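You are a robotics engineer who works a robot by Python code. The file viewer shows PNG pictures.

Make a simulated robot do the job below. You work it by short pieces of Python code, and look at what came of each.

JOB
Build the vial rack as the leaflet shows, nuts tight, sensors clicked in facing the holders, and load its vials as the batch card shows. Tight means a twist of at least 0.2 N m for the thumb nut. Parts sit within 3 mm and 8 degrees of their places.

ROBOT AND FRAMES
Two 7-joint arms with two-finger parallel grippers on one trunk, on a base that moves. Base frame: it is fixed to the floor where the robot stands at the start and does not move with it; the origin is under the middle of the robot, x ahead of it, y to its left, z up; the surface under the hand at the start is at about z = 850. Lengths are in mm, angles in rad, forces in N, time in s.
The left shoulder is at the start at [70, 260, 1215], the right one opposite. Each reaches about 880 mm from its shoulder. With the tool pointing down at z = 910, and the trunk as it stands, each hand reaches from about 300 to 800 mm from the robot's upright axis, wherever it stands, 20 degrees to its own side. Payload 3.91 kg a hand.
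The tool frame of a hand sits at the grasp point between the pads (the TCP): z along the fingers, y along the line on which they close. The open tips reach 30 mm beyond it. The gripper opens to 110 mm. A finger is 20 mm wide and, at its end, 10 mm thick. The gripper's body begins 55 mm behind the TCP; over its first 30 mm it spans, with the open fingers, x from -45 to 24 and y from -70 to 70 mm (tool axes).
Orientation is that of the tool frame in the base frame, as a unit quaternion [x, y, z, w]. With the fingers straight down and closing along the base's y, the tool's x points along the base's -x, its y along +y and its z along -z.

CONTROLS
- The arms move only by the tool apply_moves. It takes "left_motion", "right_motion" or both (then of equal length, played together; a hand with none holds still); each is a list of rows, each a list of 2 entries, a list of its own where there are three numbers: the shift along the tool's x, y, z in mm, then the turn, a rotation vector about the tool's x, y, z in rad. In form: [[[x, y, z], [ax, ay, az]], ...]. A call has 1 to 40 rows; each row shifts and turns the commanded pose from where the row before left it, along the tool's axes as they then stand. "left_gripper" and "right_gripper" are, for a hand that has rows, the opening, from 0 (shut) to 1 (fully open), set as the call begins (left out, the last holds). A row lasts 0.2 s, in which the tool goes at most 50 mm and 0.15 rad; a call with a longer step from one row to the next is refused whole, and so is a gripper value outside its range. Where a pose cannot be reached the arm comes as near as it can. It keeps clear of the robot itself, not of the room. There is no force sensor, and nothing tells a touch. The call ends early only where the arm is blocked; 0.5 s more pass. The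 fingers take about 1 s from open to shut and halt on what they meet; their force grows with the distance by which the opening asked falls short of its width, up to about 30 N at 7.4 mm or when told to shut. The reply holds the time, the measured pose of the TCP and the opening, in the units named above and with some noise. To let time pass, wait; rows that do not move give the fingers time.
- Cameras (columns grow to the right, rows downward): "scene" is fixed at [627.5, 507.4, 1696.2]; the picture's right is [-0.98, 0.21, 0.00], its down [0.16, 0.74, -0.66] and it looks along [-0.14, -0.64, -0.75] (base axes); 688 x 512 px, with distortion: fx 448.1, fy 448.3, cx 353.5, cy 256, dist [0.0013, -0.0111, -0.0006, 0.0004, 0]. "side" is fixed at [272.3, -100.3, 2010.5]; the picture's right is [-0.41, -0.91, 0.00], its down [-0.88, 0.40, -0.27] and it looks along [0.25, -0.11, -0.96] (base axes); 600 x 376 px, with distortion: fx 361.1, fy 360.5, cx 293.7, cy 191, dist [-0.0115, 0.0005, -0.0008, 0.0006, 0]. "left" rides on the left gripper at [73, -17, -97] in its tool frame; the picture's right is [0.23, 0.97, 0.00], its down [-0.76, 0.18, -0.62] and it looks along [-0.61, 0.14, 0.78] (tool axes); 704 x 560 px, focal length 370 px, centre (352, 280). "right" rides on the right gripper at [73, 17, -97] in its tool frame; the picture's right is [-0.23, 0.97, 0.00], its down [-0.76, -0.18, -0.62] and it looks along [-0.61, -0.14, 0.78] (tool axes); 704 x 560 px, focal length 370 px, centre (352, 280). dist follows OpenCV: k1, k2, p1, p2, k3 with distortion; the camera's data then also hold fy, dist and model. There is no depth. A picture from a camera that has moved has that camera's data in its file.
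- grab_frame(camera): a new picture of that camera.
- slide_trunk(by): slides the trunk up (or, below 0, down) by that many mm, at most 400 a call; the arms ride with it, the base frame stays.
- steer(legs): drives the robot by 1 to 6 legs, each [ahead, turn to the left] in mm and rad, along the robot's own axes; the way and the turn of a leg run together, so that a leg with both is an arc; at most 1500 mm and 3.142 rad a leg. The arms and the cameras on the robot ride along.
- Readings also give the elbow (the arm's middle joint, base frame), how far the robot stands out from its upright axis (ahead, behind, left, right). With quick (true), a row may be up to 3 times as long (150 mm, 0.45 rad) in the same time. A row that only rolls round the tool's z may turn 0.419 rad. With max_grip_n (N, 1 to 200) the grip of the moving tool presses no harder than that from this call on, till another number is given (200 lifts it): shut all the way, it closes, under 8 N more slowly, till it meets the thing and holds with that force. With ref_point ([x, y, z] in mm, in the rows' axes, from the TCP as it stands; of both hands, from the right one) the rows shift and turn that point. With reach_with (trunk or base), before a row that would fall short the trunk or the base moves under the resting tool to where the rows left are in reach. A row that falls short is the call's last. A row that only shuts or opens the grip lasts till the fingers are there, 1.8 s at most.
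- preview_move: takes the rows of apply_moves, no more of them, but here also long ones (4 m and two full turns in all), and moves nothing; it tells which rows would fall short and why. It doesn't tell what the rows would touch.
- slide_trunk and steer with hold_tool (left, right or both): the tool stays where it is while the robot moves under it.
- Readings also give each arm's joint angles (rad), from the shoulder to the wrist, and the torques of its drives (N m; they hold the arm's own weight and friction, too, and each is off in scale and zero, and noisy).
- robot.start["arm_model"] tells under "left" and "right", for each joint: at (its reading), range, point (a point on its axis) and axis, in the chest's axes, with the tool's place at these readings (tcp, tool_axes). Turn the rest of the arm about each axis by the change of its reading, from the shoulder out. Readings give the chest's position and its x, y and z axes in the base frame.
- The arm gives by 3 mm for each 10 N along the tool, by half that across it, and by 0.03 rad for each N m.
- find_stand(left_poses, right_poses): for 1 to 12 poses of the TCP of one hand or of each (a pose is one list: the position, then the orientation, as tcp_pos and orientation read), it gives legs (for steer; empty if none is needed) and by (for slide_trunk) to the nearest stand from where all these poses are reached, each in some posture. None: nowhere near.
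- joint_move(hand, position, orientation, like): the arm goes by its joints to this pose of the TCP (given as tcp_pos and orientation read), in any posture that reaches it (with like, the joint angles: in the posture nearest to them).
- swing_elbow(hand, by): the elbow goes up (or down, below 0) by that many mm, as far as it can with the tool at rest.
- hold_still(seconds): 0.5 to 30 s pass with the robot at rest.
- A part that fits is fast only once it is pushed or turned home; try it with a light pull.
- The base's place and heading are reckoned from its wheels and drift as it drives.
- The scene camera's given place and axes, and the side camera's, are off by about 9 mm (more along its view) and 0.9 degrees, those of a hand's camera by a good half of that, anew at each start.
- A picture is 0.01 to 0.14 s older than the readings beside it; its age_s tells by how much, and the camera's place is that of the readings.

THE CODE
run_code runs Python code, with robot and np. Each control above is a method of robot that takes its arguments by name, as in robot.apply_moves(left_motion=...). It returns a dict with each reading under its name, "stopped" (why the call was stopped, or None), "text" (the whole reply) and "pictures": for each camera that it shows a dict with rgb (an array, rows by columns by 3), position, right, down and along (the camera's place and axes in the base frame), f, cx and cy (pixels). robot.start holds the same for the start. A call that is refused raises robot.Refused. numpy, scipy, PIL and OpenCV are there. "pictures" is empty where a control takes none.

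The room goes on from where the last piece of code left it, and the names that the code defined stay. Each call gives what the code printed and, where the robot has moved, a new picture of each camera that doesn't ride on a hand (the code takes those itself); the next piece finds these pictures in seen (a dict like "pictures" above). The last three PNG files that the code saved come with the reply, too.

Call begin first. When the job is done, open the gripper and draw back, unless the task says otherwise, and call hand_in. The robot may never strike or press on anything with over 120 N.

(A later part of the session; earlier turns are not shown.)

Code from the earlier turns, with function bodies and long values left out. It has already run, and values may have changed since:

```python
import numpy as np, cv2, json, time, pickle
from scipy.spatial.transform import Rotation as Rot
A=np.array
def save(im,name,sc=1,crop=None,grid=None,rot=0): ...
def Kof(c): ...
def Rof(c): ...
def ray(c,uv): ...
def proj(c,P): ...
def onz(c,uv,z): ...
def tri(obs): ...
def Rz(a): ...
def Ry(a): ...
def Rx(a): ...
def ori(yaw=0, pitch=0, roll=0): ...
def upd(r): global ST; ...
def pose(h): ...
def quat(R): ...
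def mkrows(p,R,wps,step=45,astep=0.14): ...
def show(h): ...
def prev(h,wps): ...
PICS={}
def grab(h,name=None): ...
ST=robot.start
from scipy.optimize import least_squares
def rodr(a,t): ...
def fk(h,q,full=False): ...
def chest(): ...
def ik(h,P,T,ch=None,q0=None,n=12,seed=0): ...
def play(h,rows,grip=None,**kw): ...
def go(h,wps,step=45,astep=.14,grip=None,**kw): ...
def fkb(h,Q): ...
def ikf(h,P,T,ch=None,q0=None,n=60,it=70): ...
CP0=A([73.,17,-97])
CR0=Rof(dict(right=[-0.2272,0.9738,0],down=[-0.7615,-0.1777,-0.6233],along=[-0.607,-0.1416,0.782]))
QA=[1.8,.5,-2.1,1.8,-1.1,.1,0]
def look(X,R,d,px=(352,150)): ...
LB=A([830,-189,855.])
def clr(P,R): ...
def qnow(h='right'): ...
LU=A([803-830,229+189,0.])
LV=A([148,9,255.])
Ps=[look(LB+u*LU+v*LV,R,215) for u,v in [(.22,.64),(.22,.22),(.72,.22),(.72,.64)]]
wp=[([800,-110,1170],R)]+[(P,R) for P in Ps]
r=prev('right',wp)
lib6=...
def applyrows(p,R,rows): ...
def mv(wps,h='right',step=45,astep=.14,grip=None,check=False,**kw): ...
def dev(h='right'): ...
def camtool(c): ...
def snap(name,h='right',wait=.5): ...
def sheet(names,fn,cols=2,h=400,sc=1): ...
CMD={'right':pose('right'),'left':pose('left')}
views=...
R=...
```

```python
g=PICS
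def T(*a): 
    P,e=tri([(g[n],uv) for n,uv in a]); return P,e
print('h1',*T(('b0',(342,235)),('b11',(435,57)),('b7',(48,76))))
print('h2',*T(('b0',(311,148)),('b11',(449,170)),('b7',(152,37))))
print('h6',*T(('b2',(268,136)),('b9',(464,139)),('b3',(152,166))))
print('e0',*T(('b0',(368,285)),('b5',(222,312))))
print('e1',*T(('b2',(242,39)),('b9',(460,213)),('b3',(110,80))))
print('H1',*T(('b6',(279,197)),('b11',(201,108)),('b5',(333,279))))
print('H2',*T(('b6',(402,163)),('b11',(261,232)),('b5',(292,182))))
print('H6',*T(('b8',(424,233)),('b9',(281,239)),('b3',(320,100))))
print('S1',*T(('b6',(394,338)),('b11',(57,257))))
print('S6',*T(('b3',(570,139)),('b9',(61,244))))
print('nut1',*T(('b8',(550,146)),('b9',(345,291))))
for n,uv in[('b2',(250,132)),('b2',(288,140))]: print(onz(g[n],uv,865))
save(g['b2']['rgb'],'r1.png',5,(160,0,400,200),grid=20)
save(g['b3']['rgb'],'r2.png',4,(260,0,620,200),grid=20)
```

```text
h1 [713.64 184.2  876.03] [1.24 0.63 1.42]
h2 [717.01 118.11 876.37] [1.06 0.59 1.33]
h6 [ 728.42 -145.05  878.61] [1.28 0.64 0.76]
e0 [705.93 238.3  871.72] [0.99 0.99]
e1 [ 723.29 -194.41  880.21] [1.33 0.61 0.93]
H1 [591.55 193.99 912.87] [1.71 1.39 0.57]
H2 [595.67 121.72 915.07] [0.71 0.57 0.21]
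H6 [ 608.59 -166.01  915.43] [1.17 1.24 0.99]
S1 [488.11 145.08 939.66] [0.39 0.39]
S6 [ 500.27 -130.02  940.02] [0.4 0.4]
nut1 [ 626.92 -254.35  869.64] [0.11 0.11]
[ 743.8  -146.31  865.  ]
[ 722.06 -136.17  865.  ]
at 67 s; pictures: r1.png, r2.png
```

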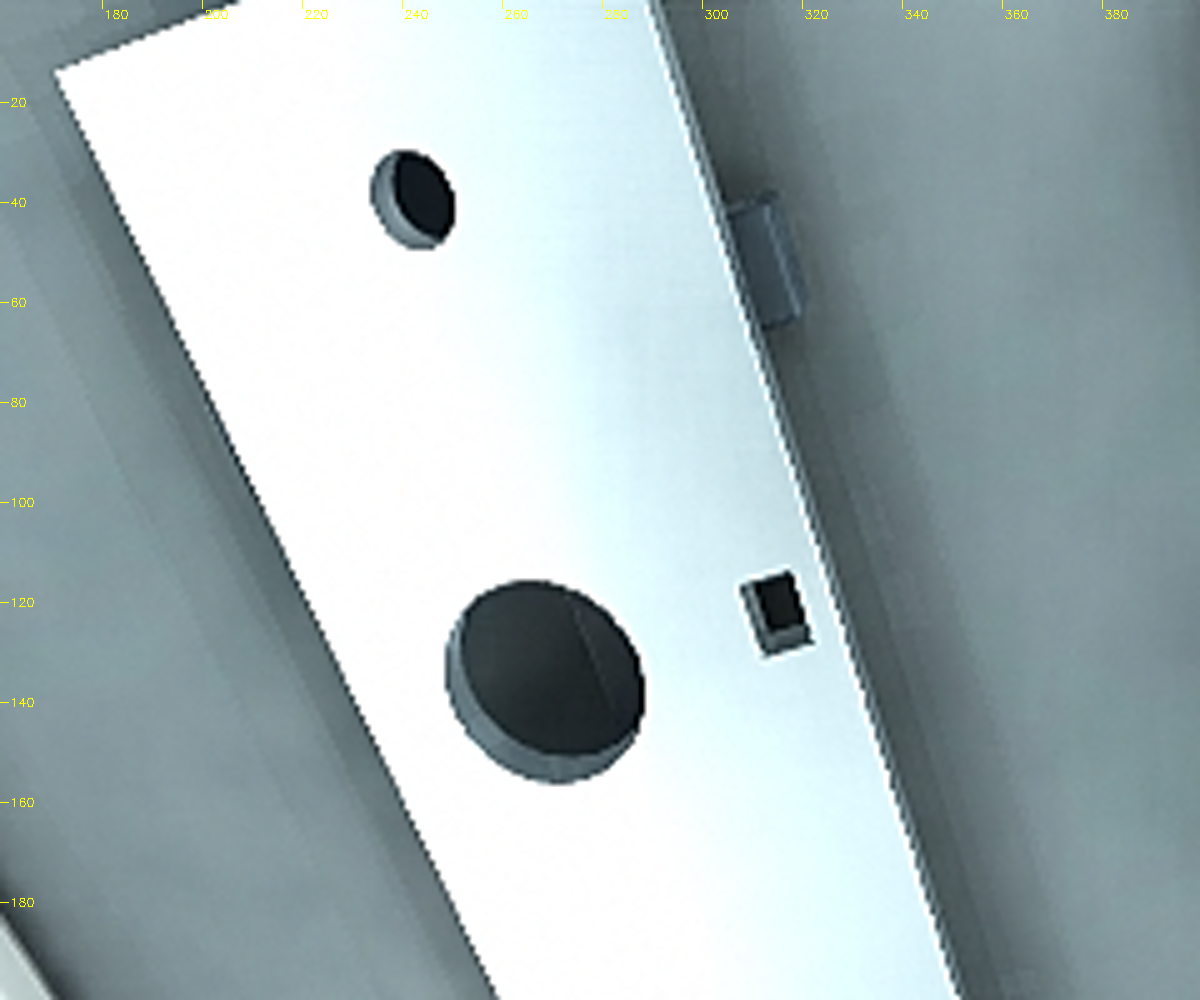

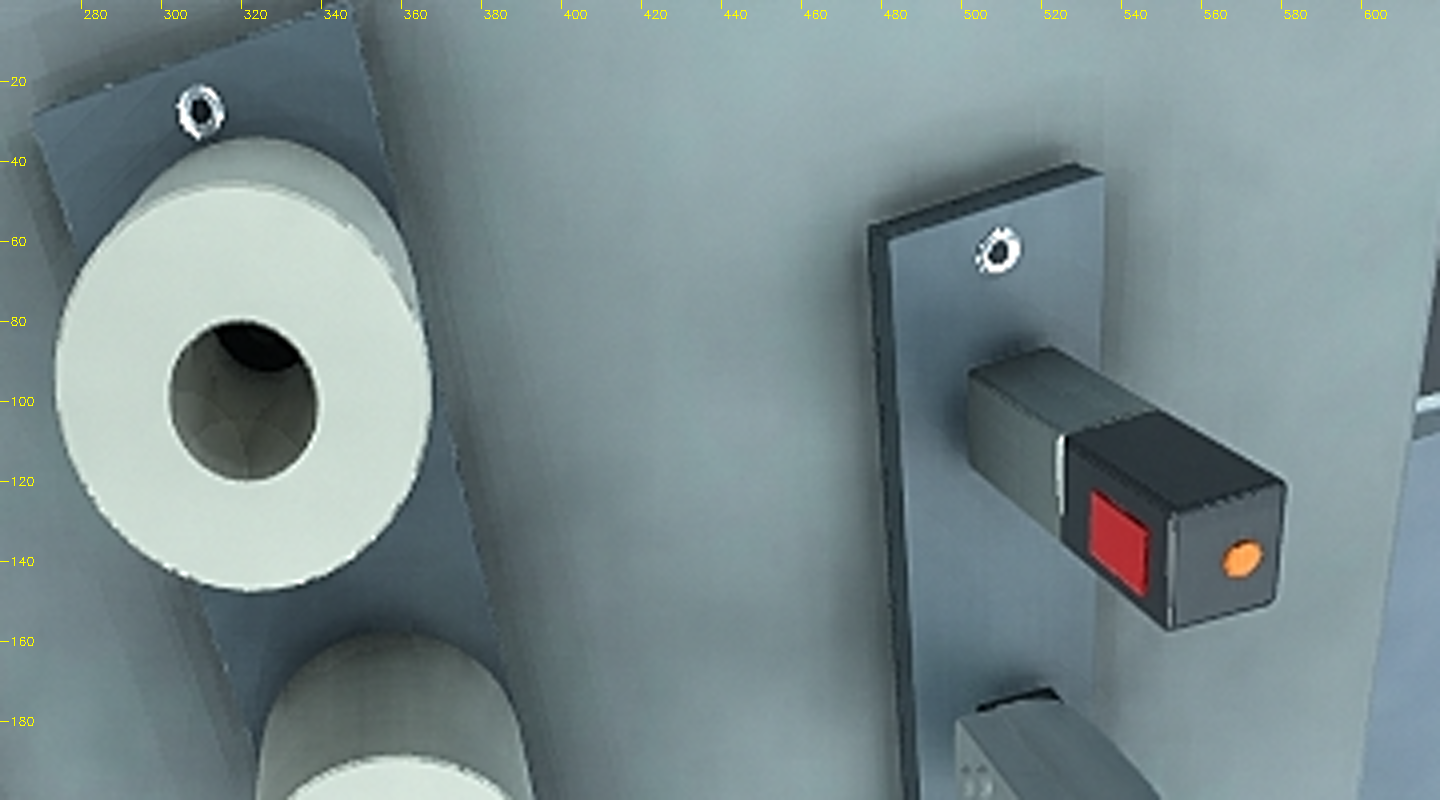

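```python
lib7 = r'''
from scipy.ndimage import map_coordinates, gaussian_filter
def gray(c):
    if 'g' not in c: c['g']=gaussian_filter(c['rgb'].astype(float).mean(2),.6)
    return c['g']
def onplane(c,uv,z):
    uv=A(uv,float).reshape(-1,2);d=np.c_[(uv-[c['cx'],c['cy']])/c['f'],np.ones(len(uv))]@Rof(c).T;o=A(c['position'])
    return o+d*((z-o[2])/d[:,2:])
def handmask(c):
    if 'm' in c: return c['m']
    m=np.ones((560,704),np.uint8)
    cv2.fillPoly(m,[A([[0,560],[0,520],[30,430],[55,398],[190,395],[630,312],[704,305],[704,560]])],0)
    w=c.get('w',110)/2; ct=dict(position=CP0,right=CR0[:,0],down=CR0[:,1],along=CR0[:,2],f=369.5,cx=352,cy=280)
    for s in(-1,1):
        for box in ([(x,s*(w+y),z) for x in(-12,12) for y in(-1.5,11.5) for z in(-50,32)],[(x,s*(w+y),z) for x in(-12,12) for y in(-1.5,19) for z in(-50,5)]):
            cv2.fillPoly(m,[cv2.convexHull(proj(ct,A(box,float)).astype(np.int32))],0)
    c['m']=m; return m
def edges(c,uv,nrm,pol,sr,thr=6,mask=True,img=None):
    G=gray(c) if img is None else img; s=np.arange(-sr,sr+.01,.25)
    X=uv[:,None]+s[None,:,None]*nrm[:,None]
    I=map_coordinates(G,[X[...,1],X[...,0]],order=1,mode='nearest')
    d=np.gradient(I,.25,axis=1); d=gaussian_filter(d,(0,1.5)); d=d*pol if pol else abs(d)
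    k=d.argmax(1); ok=(k>0)&(k<len(s)-1); k=np.clip(k,1,len(s)-2); i=np.arange(len(k))
    a,b,e=d[i,k-1],d[i,k],d[i,k+1]; off=s[k]+.25*.5*(a-e)/np.minimum(a-2*b+e,-1e-6)
    P=uv+off[:,None]*nrm; ok&=(b>thr)&(P[:,0]>2)&(P[:,0]<701)&(P[:,1]>2)&(P[:,1]<557)
    if mask:
        Q=np.clip(P,0,[703,559]).astype(int); ok&=handmask(c)[Q[:,1],Q[:,0]]>0
    return P,ok
def circ(c,C,r,pol,sr=6,n=72,fixr=False,arc=None,thr=6,mask=True,img=None,tol=.5):
    # pol=+1: brighter outside. returns centre on plane z=C[2], radius, inlier share, rms px, centre pixel
    C=A(C,float).copy(); th=np.linspace(0,2*np.pi,n,endpoint=False) if arc is None else np.radians(np.linspace(arc[0],arc[1],n)); U=np.c_[np.cos(th),np.sin(th),0*th]
    if (C-c['position'])@Rof(c)[:,2]<30: return None
    rs=np.random.RandomState(0); r0=r
    for srr in (sr,2.5):
        uv=proj(c,C+r*U); tg=proj(c,C+r*U+.01*np.c_[-U[:,1],U[:,0],0*th])-uv; nr=np.c_[tg[:,1],-tg[:,0]]; nr/=np.linalg.norm(nr,axis=1)[:,None]
        out=proj(c,C+(r+.1)*U)-uv; k=(out*nr).sum(1); nr*=np.sign(k)[:,None]; k=abs(k)/.1
        P,ok=edges(c,uv,nr,pol,srr,thr,mask,img)
        if ok.sum()<n*.25: return None
        W=onplane(c,P[ok],C[2])[:,:2]; kk=k[ok]; best=None
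        for it in range(80):
            j=rs.choice(len(W),3,replace=False); M=np.c_[2*W[j]-2*C[:2],np.ones(3)]
            if abs(np.linalg.det(M))<1e-3: continue
            x=np.linalg.solve(M,((W[j]-C[:2])**2).sum(1)); rr=np.sqrt(max(x[2]+x[0]**2+x[1]**2,0))
            if abs(rr-r0)>max(.15*r0,.8): continue
            inl=abs(np.linalg.norm(W-C[:2]-x[:2],axis=1)-rr)*kk<tol
            if best is None or inl.sum()>best[0].sum(): best=(inl,np.r_[C[:2]+x[:2],rr])
        if best is None or best[0].sum()<6: return None
        f=lambda x:(np.linalg.norm(W-x[:2],axis=1)-(r0 if fixr else x[2]))*kk
        x=least_squares(lambda x:f(x)[best[0]],best[1]).x; inl=abs(f(x))<tol*1.3
        if inl.sum()<6: return None
        x=least_squares(lambda x:f(x)[inl],x).x
        C[:2]=x[:2]; r=r0 if fixr else x[2]
    return C,r,inl.sum()/n,f(x)[inl].std(),proj(c,C)
'''
open('lib7.py','w').write(lib7); exec(lib7)
F={}
h1,h6=A([713.6,184.2,877.]),A([728.4,-145,877.])
for i in range(6): F['h%d'%(i+1)]=[h1+(h6-h1)*i/5,11.5,1]
F['e0']=[h1-(h6-h1)/330*50,4.5,1];F['e1']=[h6+(h6-h1)/330*50,4.5,1]
H1,H6=A([592,193.5,915.]),A([608.6,-166,915.])
for i in range(6):
    F['H%d'%(i+1)]=[H1+(H6-H1)*i/5,9,1]; F['O%d'%(i+1)]=[H1+(H6-H1)*i/5,23,-1]
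for n in ['b2','b3','b11']:
    for k,(C,r,pol) in F.items():
        o=circ(g[n],C,r,pol,8)
        if o: print(n,k,o[0],A(o[1:4]))
```

```text
b2 h3 [720.4   50.84 877.  ] [11.84  1.    0.15]
b2 h4 [723.59 -14.02 877.  ] [11.94  1.    0.14]
b2 h5 [726.8  -78.99 877.  ] [11.94  1.    0.16]
b2 h6 [ 730.01 -144.04  877.  ] [12.02  1.    0.16]
b2 e1 [ 725.55 -193.7   877.  ] [4.39 1.   0.15]
b2 H4 [603.78 -24.63 915.  ] [8.79 1.   0.14]
b2 O4 [603.99 -25.03 915.  ] [22.35  0.69  0.15]
b2 H5 [607.12 -94.74 915.  ] [8.89 0.38 0.1 ]
b2 O5 [607.55 -94.98 915.  ] [22.22  0.53  0.22]
b2 H6 [ 610.49 -165.    915.  ] [8.88 1.   0.14]
b2 O6 [ 610.77 -165.11  915.  ] [22.31  0.79  0.22]
b3 h3 [718.72  52.46 877.  ] [12.04  1.    0.16]
b3 h4 [722.04 -12.95 877.  ] [12.04  1.    0.16]
b3 h6 [ 728.66 -143.99  877.  ] [12.11  1.    0.17]
b3 H4 [600.47 -23.49 915.  ] [8.88 1.   0.12]
b3 O4 [600.5  -23.84 915.  ] [22.54  0.99  0.21]
b3 H5 [604.04 -94.34 915.  ] [8.92 1.   0.13]
b3 O5 [604.02 -94.56 915.  ] [22.52  0.97  0.2 ]
b3 H6 [ 607.66 -165.22  915.  ] [8.92 1.   0.14]
b3 O6 [ 607.55 -165.41  915.  ] [22.56  0.82  0.2 ]
b11 h1 [714.04 183.81 877.  ] [12.11  1.    0.16]
b11 h2 [717.27 118.36 877.  ] [12.07  1.    0.12]
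b11 h3 [720.58  53.02 877.  ] [12.05  1.    0.15]
b11 h4 [723.89 -12.39 877.  ] [11.98  1.    0.13]
b11 H1 [592.42 192.56 915.  ] [8.97 1.   0.14]
b11 O1 [592.7  192.67 915.  ] [22.65  0.97  0.2 ]
b11 H2 [596.08 121.41 915.  ] [8.95 1.   0.13]
b11 O2 [596.35 121.69 915.  ] [22.64  0.94  0.16]
b11 H3 [599.72  50.35 915.  ] [8.92 1.   0.12]
b11 O3 [599.99  50.78 915.  ] [22.64  0.93  0.15]
b11 O4 [603.69 -19.9  915.  ] [22.56  0.4   0.15]
at 67 s; pictures: none, as the robot has not moved
```

```python
OBS=[]
for i in range(12):
    n='b%d'%i
    for k,(C,r,pol) in F.items():
        o=circ(g[n],C,r,pol,8 if k[0]!='e' else 12)
        if k[0]=='e' and (o is None or o[2]<.7):
            o=circ(g[n],C+[-6,0,0],r,pol,8)
        if o and o[2]>.75: OBS.append((n,k if k[0]!='O' else 'H'+k[1],o[4],o[1],k))
print(len(OBS))
lib8 = r'''
def src(c,s):
    if s=='cam': return camtool(c)
    if s=='tcp': return c['tcp']
    if s=='cmd': return c['cmd']
    if s=='avg':
        (p,R),(p2,R2)=camtool(c),c['tcp']; return (p+p2)/2,R@Rot.from_rotvec(.4*Rot.from_matrix(R.T@R2).as_rotvec()).as_matrix()
def mkcam(c,p,R,he):
    Rc=R@CR0@Rot.from_rotvec(he[3:6]/1000).as_matrix()
    d=dict(c); d.update(position=p+R@(CP0+he[:3]),right=Rc[:,0],down=Rc[:,1],along=Rc[:,2],f=369.5+(he[6] if len(he)>6 else 0),tool=(p,R)); return d
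def bundle(OBS,X0,s='cam',sp=.6,sr=1.5,he0=None,fixed=(),spx=.2,fitf=False):
    vs=sorted({o[0] for o in OBS}); ks=sorted({o[1] for o in OBS}-set(fixed)); nv=len(vs)
    byv={v:[o for o in OBS if o[0]==v] for v in vs}; pr={v:src(PICS[v],s) for v in vs}
    def unpack(x):
        he=x[:7].copy() if he0 is None else he0
        if he0 is None and not fitf: he[6]=0
        X=dict(X0); X.update({k:x[7+6*nv+3*j:10+6*nv+3*j] for j,k in enumerate(ks)}); cams={}
        for i,v in enumerate(vs):
            d=x[7+6*i:13+6*i]; cams[v]=mkcam({'cx':352.,'cy':280.},pr[v][0]+d[:3],Rot.from_rotvec(d[3:]/1000).as_matrix()@pr[v][1],he)
        return he,cams,X
    def f(x):
        he,cams,X=unpack(x); r=[(proj(cams[v],A([X[o[1]] for o in byv[v]]))-A([o[2] for o in byv[v]])).ravel()/spx for v in vs]
        return np.r_[np.concatenate(r),(x[7:7+6*nv].reshape(-1,6)/A([sp]*3+[sr]*3)).ravel(),x[:7]/A([6,6,6,15,15,15,3.]),(x[7+6*nv:]-x0[7+6*nv:])/50]
    x0=np.r_[np.zeros(7+6*nv),np.concatenate([X0[k] for k in ks]) if ks else []]
    S=least_squares(f,x0,loss='soft_l1',f_scale=2); he,cams,X=unpack(S.x); n=2*len(OBS)
    return dict(he=he,cams=cams,X=X,d=dict(zip(vs,S.x[7:7+6*nv].reshape(-1,6))),rms=S.fun[:n].std()*spx,mx=abs(S.fun[:n]).max()*spx,cost=S.cost,sd=np.sqrt(np.diag(np.linalg.pinv(S.jac.T@S.jac)))[:7],res=list(zip([(o[0],o[1]) for v in vs for o in byv[v]],S.fun[:n].reshape(-1,2)*spx)))
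'''
open('lib8.py','w').write(lib8); exec(lib8)
X0={k:v[0] for k,v in F.items() if k[0]!='O'}
for s in('cam','tcp','cmd','avg'):
    B=bundle(OBS,X0,s); d=A(list(B['d'].values())); print(s,B['he'],B['sd'],'rms',B['rms'],B['mx'],'cost',B['cost'],'pose sd',d.std(0))
for k,v in B['X'].items(): print(k,v)
```

```text
94
cam [ 1.54 -0.09 -0.77 -0.76  0.96  6.42  0.  ] [0.32 0.3  5.5  0.87 1.32 1.49 3.  ] rms 0.15272840670810728 0.38471050565004816 cost 66.69714474446292 pose sd [0.51 0.63 0.51 0.56 0.33 0.73]
tcp [ 1.3  -0.02 -0.62 -0.4   0.8   7.45  0.  ] [0.29 0.32 5.49 0.87 1.33 1.5  3.  ] rms 0.15370873014557873 0.4356592953214431 cost 70.84261742398152 pose sd [0.59 0.36 0.77 0.52 0.62 1.02]
cmd [ 1.16 -0.01 -0.23 -0.51  2.02  4.31  0.  ] [0.3  0.34 5.49 0.86 1.36 1.55 3.  ] rms 0.15280834276250954 0.38187008667273403 cost 74.57655781995506 pose sd [0.73 0.84 0.61 0.38 0.37 0.38]
avg [ 1.44 -0.05 -0.8  -0.61  0.82  6.84  0.  ] [0.29 0.3  5.5  0.86 1.28 1.44 3.  ] rms 0.1525631260998669 0.417474920695895 cost 62.44066581086497 pose sd [0.47 0.39 0.54 0.41 0.37 0.71]
h1 [713.93 184.15 875.95]
h2 [716.83 118.25 875.98]
h3 [719.79  52.38 875.86]
h4 [722.74 -13.49 875.86]
h5 [725.7  -79.41 875.76]
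h6 [ 728.67 -145.32  875.81]
e0 [704.74 233.71 875.86]
e1 [ 723.93 -195.57  875.82]
H1 [591.36 193.65 912.97]
H2 [594.53 121.82 912.82]
H3 [597.76  49.96 912.76]
H4 [600.95 -21.95 912.75]
H5 [604.15 -93.9  912.78]
H6 [ 607.43 -165.84  912.8 ]
at 67 s; pictures: none, as the robot has not moved
```

```python
HE=B['he'].copy(); X=dict(B['X'])
mv([([660,100,1070],ori(270))])
views=[([690,30,1030],ori(270,25)),([620,-120,1040],ori(270,-20)),([720,-250,1060],ori(270)),([720,-270,1060],ori(180)),([730,-290,1060],ori(90)),([580,-280,1040],ori(90)),([560,-420,1040],ori(180)),([570,-580,1040],ori(180)),([740,-690,1060],ori(90)),([730,-690,1060],ori(180)),([735,-680,1060],ori(270))]
for i,(P,R) in enumerate(views):
    wp=[(P,R)]
    if i==2: wp=[([660,-170,1070],R)]+wp
    if i==8: wp=[([640,-620,1070],ori(135))]+wp
    mv(wp,check=True); c=snap('c%d'%i); p,R=camtool(c)
    print(i,dev(),qnow(),ST['chest position'])
sheet(['c%d'%i for i in range(6)],'r1.png');sheet(['c%d'%i for i in range(6,11)],'r2.png')
```

```text
0 [ 0.8  -0.5   0.    2.98  3.68  3.53] [ 1.82  0.1  -2.45  1.13 -1.37  0.61 -1.62] [64.4, -119.3, 1304.5]
1 [-0.5  -1.4   0.2   4.95 -1.88  2.54] [ 1.96  1.19 -2.14  2.24 -0.97 -0.06 -1.46] [63.7, -120.4, 1302.5]
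2 [ 1.5  -0.4  -0.7   5.66  2.83  0.  ] [ 2.11  1.23 -2.23  1.86 -1.38  0.13 -1.86] [64.9, -121.0, 1304.9]
3 [ 0.  -0.5 -0.5  4.   2.   0. ] [ 2.1   1.28 -2.18  1.86 -1.44  0.12 -0.34] [64.5, -120.3, 1303.2]
4 [ 0.3   0.   -0.2  -1.41  1.41  2.83] [ 2.08  1.32 -2.14  1.81 -1.47  0.1   1.15] [63.6, -120.5, 1304.0]
5 [-0.2  -2.2   0.1  -2.83  0.    4.24] [ 2.22  1.41 -2.28  2.46 -1.45  0.01  1.7 ] [63.8, -119.7, 1301.3]
Traceback (most recent call last):
  File "code20", line 9, in <module>
    mv(wp,check=True); c=snap('c%d'%i); p,R=camtool(c)
    ~~^^^^^^^^^^^^^^^
RuntimeError: right hand would fall short: row 2, 3, 4, 5, 6, 7, 8, 9, 10, 11, 12 (row 2: joint 3, 5 at its end (1 is at the shoulder); short by 4.0 mm and 0.035 rad; another posture of the arm reaches the last pose; with reach_with the robot looks for a place from which the rows are in reach)
at 84 s; pictures: scene, side
```

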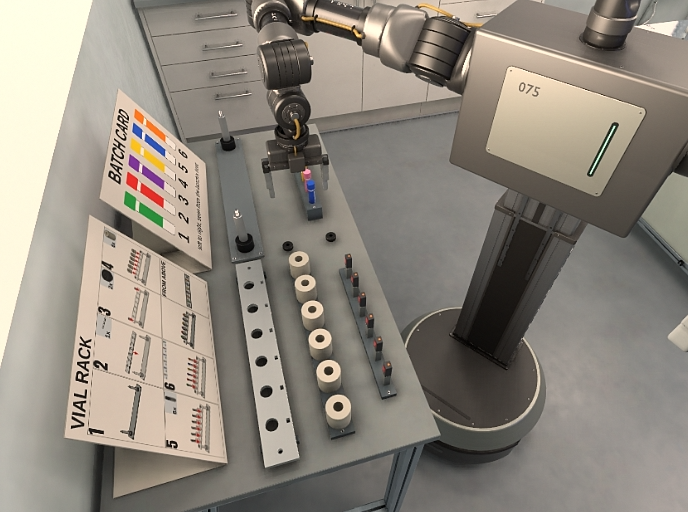

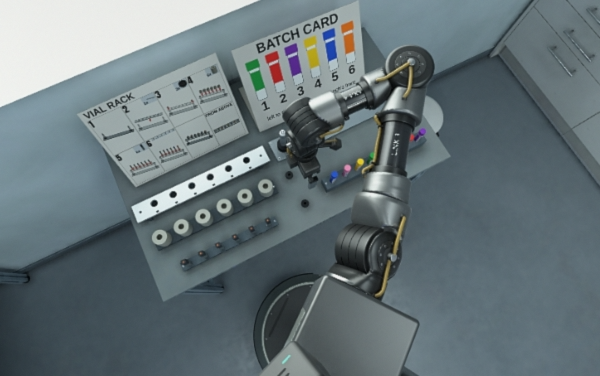

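```python
sheet(['c%d'%i for i in range(6)],'r1.png')
ch0=(A([0,0,0.]),np.eye(3))
def fam(q): return 'B' if q[1]>1.57 and q[0]<1 else ('A' if q[2]<0 else 'C')
for dz in(-250,-400):
  for r in (300,450,600):
    print('dz',dz,'r',r)
    for ph in range(-30,111,20):
        P=[70+r*np.cos(np.radians(ph)),-260-r*np.sin(np.radians(ph)),dz]
        o=ikf('right',P,ori(180-ph),ch0,n=40,it=50); best={}
        for x in o:
            if fam(x[0]) not in best: best[fam(x[0])]=x
        print('  ',ph,'; '.join('%s %.2f %s'%(k,v[1],np.round(v[0][:6],1)) for k,v in sorted(best.items())))
```

```text
dz -250 r 300
   -30 A 0.08 [ 2.   0.1 -2.1  2.4 -1.  -0. ]
   -10 A 0.07 [ 2.   0.5 -2.1  2.4 -1.  -0. ]
   10 A 0.07 [ 2.1  0.8 -2.2  2.4 -1.2  0. ]; B 0.08 [-0.9  2.4  0.7  2.4 -0.9 -0. ]; C 0.05 [ 2.2 -0.3  2.4  2.4  0.8 -0. ]
   30 A 0.06 [ 2.2  1.2 -2.3  2.5 -1.3  0. ]; B 0.08 [-0.6  2.2  0.3  2.4 -0.9 -0. ]; C 0.08 [ 2.1 -0.1  2.2  2.4  0.8 -0. ]
   50 B 0.08 [-0.1  2.1 -0.4  2.4 -0.8 -0. ]; C 0.08 [ 2.2  0.3  2.1  2.4  0.7 -0. ]
   70 B 0.08 [ 0.2  2.2 -1.   2.4 -0.6 -0. ]; C 0.08 [ 2.3  0.5  1.9  2.4  0.6 -0. ]
   90 B 0.09 [-0.   2.4 -1.6  2.4  0.  -0.1]; C 0.08 [ 2.4  0.8  1.5  2.4  0.8 -0. ]
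   110 B 0.08 [-0.2  2.2 -2.1  2.4  0.6 -0. ]; C 0.07 [ 2.5  1.   1.1  2.4  1.  -0. ]
dz -250 r 450
   -30 A 0.43 [ 2.   0.  -2.1  1.9 -1.   0.2]
   -10 A 0.40 [ 1.9  0.4 -2.1  1.8 -1.1  0.2]
   10 A 0.31 [ 2.   0.7 -2.2  1.8 -1.2  0.2]; B 0.06 [-1.   2.5  0.7  1.9 -0.9  0.3]; C 0.10 [ 2.  -0.3  2.3  1.9  0.9  0.3]
   30 A 0.18 [ 2.1  1.1 -2.3  1.8 -1.3  0.2]; B 0.31 [-0.8  2.3  0.3  1.9 -0.9  0.3]; C 0.40 [2.  0.  2.1 1.9 0.9 0.3]
   50 B 0.52 [-0.4  2.  -0.2  1.9 -0.9  0.3]; C 0.54 [2.1 0.3 2.  1.9 0.9 0.3]
   70 B 0.52 [ 0.3  2.  -1.   1.9 -0.9  0.3]; C 0.64 [2.2 0.6 1.8 1.9 0.8 0.3]
   90 B 0.34 [ 1.   2.2 -1.5  1.8 -1.   0.2]; C 0.60 [2.4 0.9 1.5 1.9 0.9 0.3]
   110 A 0.05 [ 1.   2.5 -1.8  1.9 -0.9  0.3]; B 0.39 [ 0.   2.2 -2.2  1.9  0.5  0.3]; C 0.36 [2.5 1.2 1.  1.8 1.1 0.2]
dz -250 r 600
   -30 A 0.12 [ 1.8 -0.3 -2.2  1.  -1.1  0.6]
   -10 A 0.33 [ 1.8  0.1 -2.2  1.  -1.1  0.6]; C 0.00 [ 1.8 -0.4  2.3  1.   1.1  0.6]
   10 A 0.27 [ 1.8  0.4 -2.3  1.  -1.2  0.5]; C 0.31 [ 1.8 -0.1  2.3  1.   1.1  0.6]
   30 A 0.21 [ 1.8  0.8 -2.3  0.9 -1.3  0.5]; B 0.05 [-1.1  2.5  0.2  1.1 -0.7  0.7]; C 0.35 [1.8 0.3 2.2 1.  1.1 0.6]
   50 A 0.11 [ 1.9  1.1 -2.3  0.9 -1.4  0.4]; B 0.24 [-0.9  2.2 -0.1  1.1 -0.6  0.7]; C 0.40 [1.9 0.6 2.2 1.1 1.  0.6]
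   70 B 0.63 [-0.4  1.9 -0.5  1.1 -0.8  0.7]; C 0.57 [2.2 0.9 2.  1.1 0.8 0.7]
   90 B 0.61 [ 0.5  2.  -1.5  1.1 -0.8  0.7]; C 0.45 [2.5 1.2 1.5 1.  1.  0.6]
   110 B 0.40 [ 0.7  2.2 -2.2  1.2 -0.3  0.8]
dz -400 r 300
   -30 A 0.30 [ 1.6  0.1 -2.2  2.2 -1.1 -0.4]
   -10 A 0.31 [ 1.5  0.5 -2.2  2.2 -1.1 -0.4]
   10 A 0.31 [ 1.5  0.8 -2.1  2.2 -1.1 -0.4]; C 0.05 [ 1.7 -0.4  2.4  2.2  0.8 -0.3]
   30 A 0.31 [ 1.5  1.2 -2.   2.2 -1.1 -0.4]; C 0.30 [ 1.6 -0.1  2.3  2.2  1.  -0.4]
   50 A 0.31 [ 0.5  1.5 -1.   2.2 -1.1 -0.4]; B 0.23 [-0.9  1.9  0.   2.2 -0.7 -0.3]; C 0.30 [ 1.6  0.3  2.2  2.2  1.  -0.4]
   70 B 0.30 [ 0.9  1.8 -1.7  2.2 -0.8 -0.3]; C 0.30 [ 1.6  0.6  2.2  2.2  0.9 -0.3]
   90 B 0.29 [ 0.6  1.9 -1.9  2.2 -0.3 -0.3]; C 0.30 [ 2.   1.1  2.1  2.2  0.6 -0.3]
   110 B 0.30 [-0.3  1.8 -1.8  2.2  0.6 -0.3]; C 0.30 [ 2.1  1.4  1.8  2.2  0.8 -0.3]
dz -400 r 450
   -30 A 0.41 [ 1.6  0.  -2.1  1.6 -1.1 -0. ]
   -10 A 0.42 [ 1.6  0.4 -2.1  1.7 -1.  -0. ]
   10 A 0.41 [ 1.6  0.7 -2.1  1.6 -1.1 -0. ]; C 0.11 [ 1.7 -0.3  2.3  1.7  0.9  0. ]
   30 A 0.39 [ 1.5  1.1 -2.   1.6 -1.1 -0.1]; C 0.40 [ 1.6  0.   2.2  1.7  1.  -0. ]
   50 A 0.38 [ 1.4  1.4 -1.9  1.6 -1.1 -0.1]; B 0.14 [-1.   2.   0.   1.7 -0.5  0.1]; C 0.42 [ 1.6  0.4  2.1  1.7  1.  -0. ]
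   70 B 0.80 [ 0.1  1.8 -1.   1.7 -0.6  0.1]; C 0.41 [1.7 0.7 2.2 1.7 0.9 0. ]
   90 A 0.49 [ 1.3  2.  -2.1  1.7 -0.9  0. ]; B 0.67 [ 0.   1.9 -1.6  1.7 -0.   0.2]; C 0.63 [2.3 1.2 1.9 1.7 0.5 0.1]
   110 A 0.27 [ 1.3  2.3 -2.3  1.7 -0.6  0.1]; B 0.65 [-0.4  1.7 -1.9  1.7  0.7  0.1]; C 0.60 [2.3 1.4 1.6 1.7 0.9 0. ]
dz -400 r 600
   -30 A 0.06 [ 0.9 -0.3 -0.2  0.6 -1.1 -1.6]
   -10 A 0.38 [ 1.5 -0.  -2.2  0.7 -1.1  0.4]; C 0.33 [ 1.  -0.1  0.   0.7 -1.1 -1.7]
   10 A 0.38 [ 1.5  0.3 -2.2  0.7 -1.1  0.4]; C 0.38 [1.5 0.  2.2 0.7 1.1 0.4]
   30 A 0.39 [ 1.5  0.7 -2.1  0.7 -1.1  0.4]; C 0.36 [1.5 0.4 2.2 0.7 1.1 0.4]
   50 A 0.40 [ 1.4  1.  -2.1  0.7 -1.1  0.4]; C 0.35 [ 0.7  0.7  0.8  0.7 -1.1 -1.7]
   70 A 0.46 [ 1.2  1.4 -1.9  0.7 -1.   0.5]; C 0.34 [ 0.5  0.8  0.8  0.7  1.1 -1.7]
   90 A 0.15 [ 2.8  2.  -1.6  0.3 -1.3 -1.2]; B 0.89 [ 0.   1.7 -1.6  1.  -0.   0.7]; C 0.51 [2.4 1.5 2.1 1.  0.4 0.7]
   110 A 0.27 [ 2.5  2.3 -0.8  0.6 -1.2 -1.6]; C 0.46 [1.9 1.8 2.  0.7 1.  0.5]
at 84 s; pictures: r1.png
```

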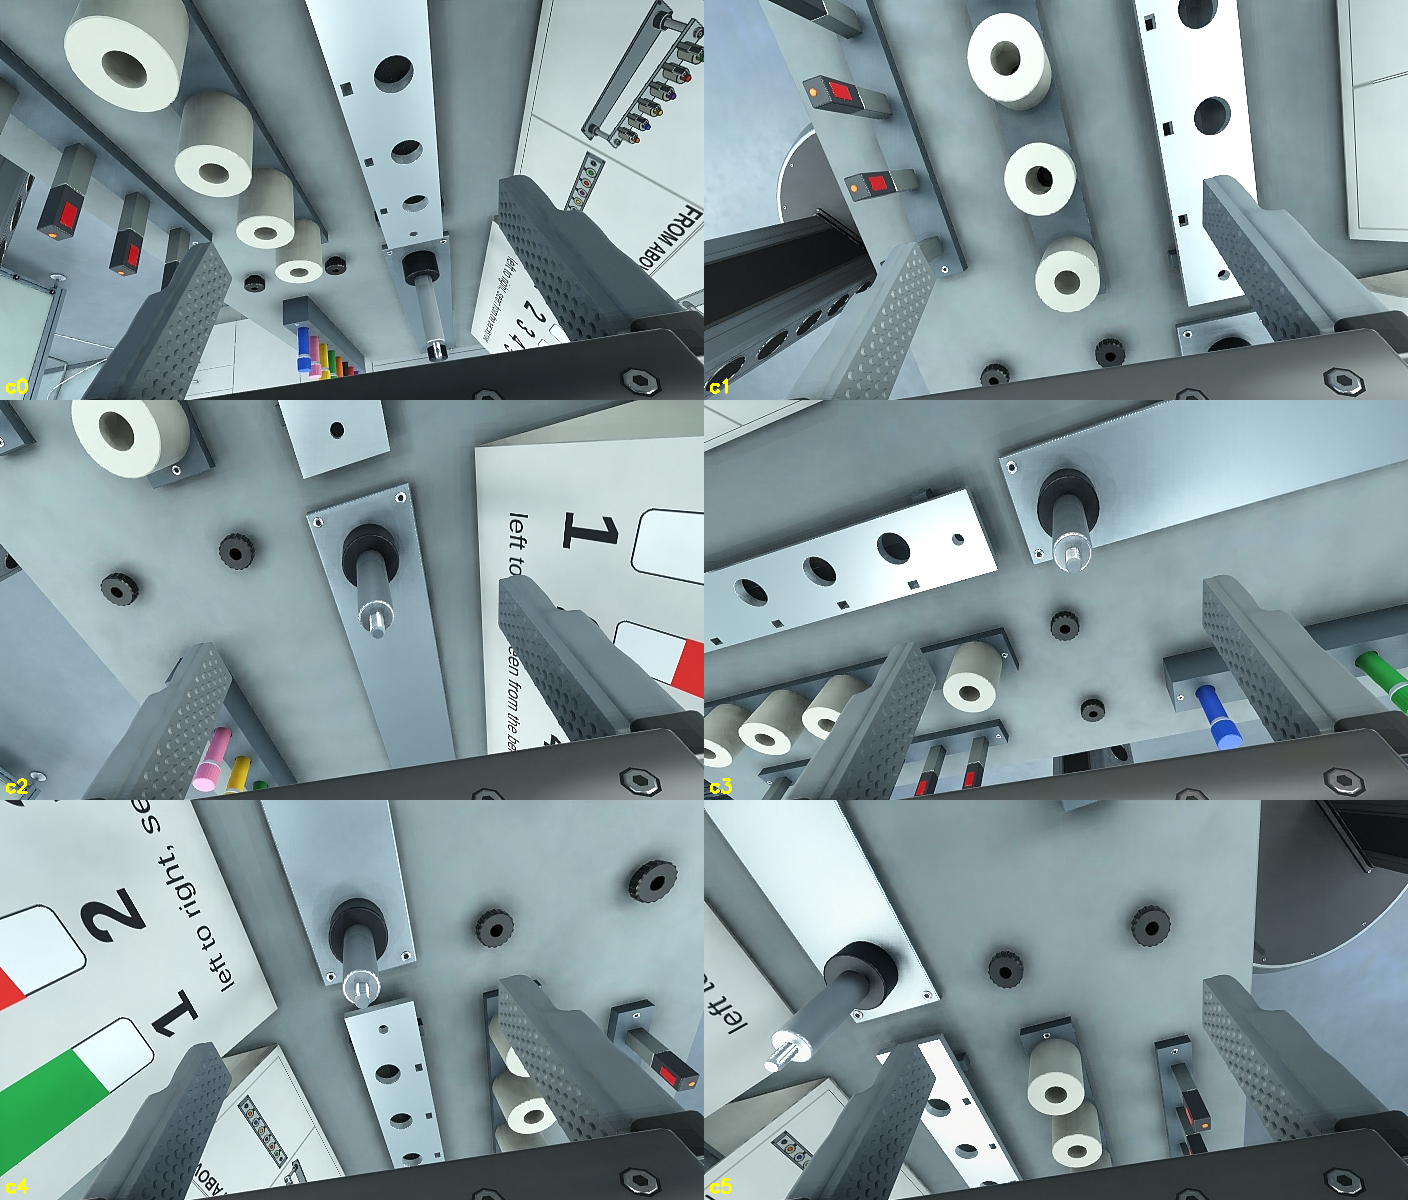

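```python
b=pose('right')[0]
upd(robot.slide_trunk(by=85)); upd(robot.hold_still(seconds=.7)); show('right'); print(ST['chest position'])
CMD['right']=(CMD['right'][0]+[0,0,pose('right')[0][2]-b[2]],CMD['right'][1])
mv([([620,-330,1050],ori(135))],check=True); show('right'); print(dev(),ST['right_elbow'])
r=prev('right',[([560,-420,1040],ori(180)),([570,-580,1040],ori(180)),([740,-690,1060],ori(90))])
```

```text
right t 86.0 [ 581.8 -280.4 1125.2] yaw/pitch/roll [90.24 -0.16  0.  ] w 110.3 q [ 2.18  1.41 -2.26  2.45 -1.45 -0.    1.69]
[63.7, -119.8, 1388.3]
right t 87.6 [ 620.8 -330.8 1050.5] yaw/pitch/roll [135.33   0.32   0.13] w 110.3 q [ 1.98  1.54 -2.3   2.17 -1.3  -0.16  0.5 ]
[ 0.8  -0.8   0.5   2.3   5.54  5.82] [551.2, -543.8, 1383.7]
every row is in reach
at 88 s; pictures: scene, side
```

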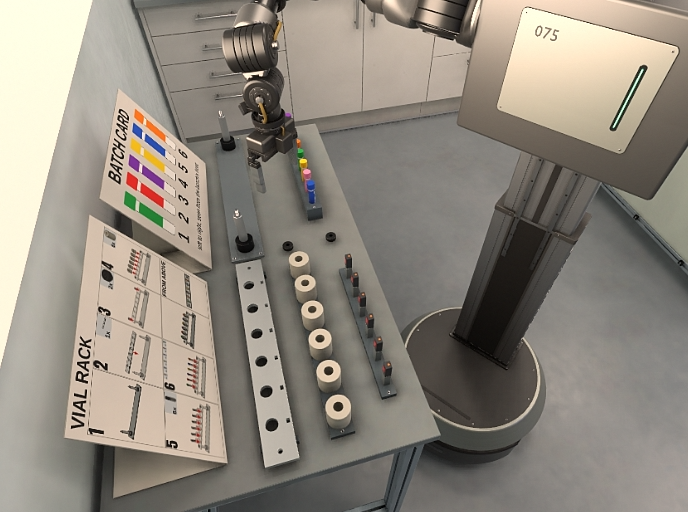

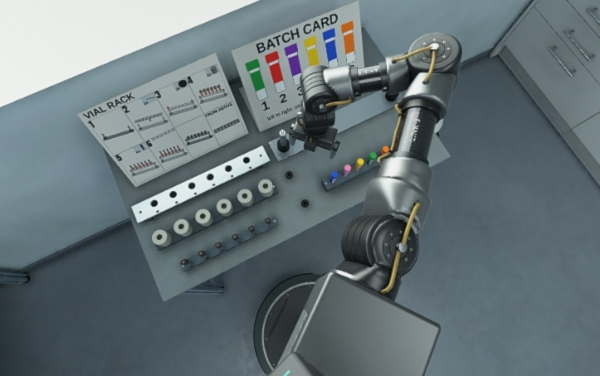

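```python
views=[([560,-420,1040],ori(180)),([570,-580,1040],ori(180)),([740,-690,1060],ori(90)),([730,-690,1060],ori(180)),([735,-680,1060],ori(270)),([730,-500,1060],ori(270))]
for i,(P,R) in enumerate(views):
    i+=6; wp=[(P,R)]
    if i==8: wp=[([640,-620,1070],ori(135))]+wp
    mv(wp,check=True); c=snap('c%d'%i); p,R=camtool(c)
    print(i,dev(),qnow(),ST['chest position'])
sheet(['c%d'%i for i in range(6,12)],'r2.png')
save(g['c2']['rgb'],'r1.png',7,(320,110,440,250),grid=20)
save(g['c5']['rgb'],'r3.png',5,(50,90,350,290),grid=20)
```

```text
6 [ 1.7 -0.1 -0.1  4.   2.   2. ] [ 1.53  1.86 -1.92  2.27 -1.25 -0.23 -0.52] [63.0, -120.9, 1389.2]
7 [-0.8 -1.2 -1.4  4.  -0.   0. ] [ 1.41  2.11 -1.85  1.87 -1.14 -0.04 -1.15] [64.6, -120.0, 1386.2]
8 [ 0.9   0.3  -2.4   5.66  2.83  2.83] [ 1.25  1.54 -1.81  0.53 -1.26  0.48 -0.25] [63.9, -119.6, 1388.6]
9 [ 0.5 -1.3 -2.3  0.   4.   0. ] [ 1.15  1.62 -1.69  0.7  -1.22  0.41 -1.73] [64.7, -118.4, 1388.4]
10 [ 1.2  -0.2  -1.7  -1.41  4.24  2.83] [ 0.22  1.69 -1.03  0.89 -0.96  0.57 -3.03] [64.8, -118.4, 1388.4]
11 [ 0.7  -0.9  -0.3  -1.41  4.24  2.83] [ 0.31  1.73 -0.83  1.53 -1.07  0.17 -2.54] [63.8, -119.8, 1388.9]
at 104 s; pictures: scene, side, r2.png, r1.png, r3.png
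```

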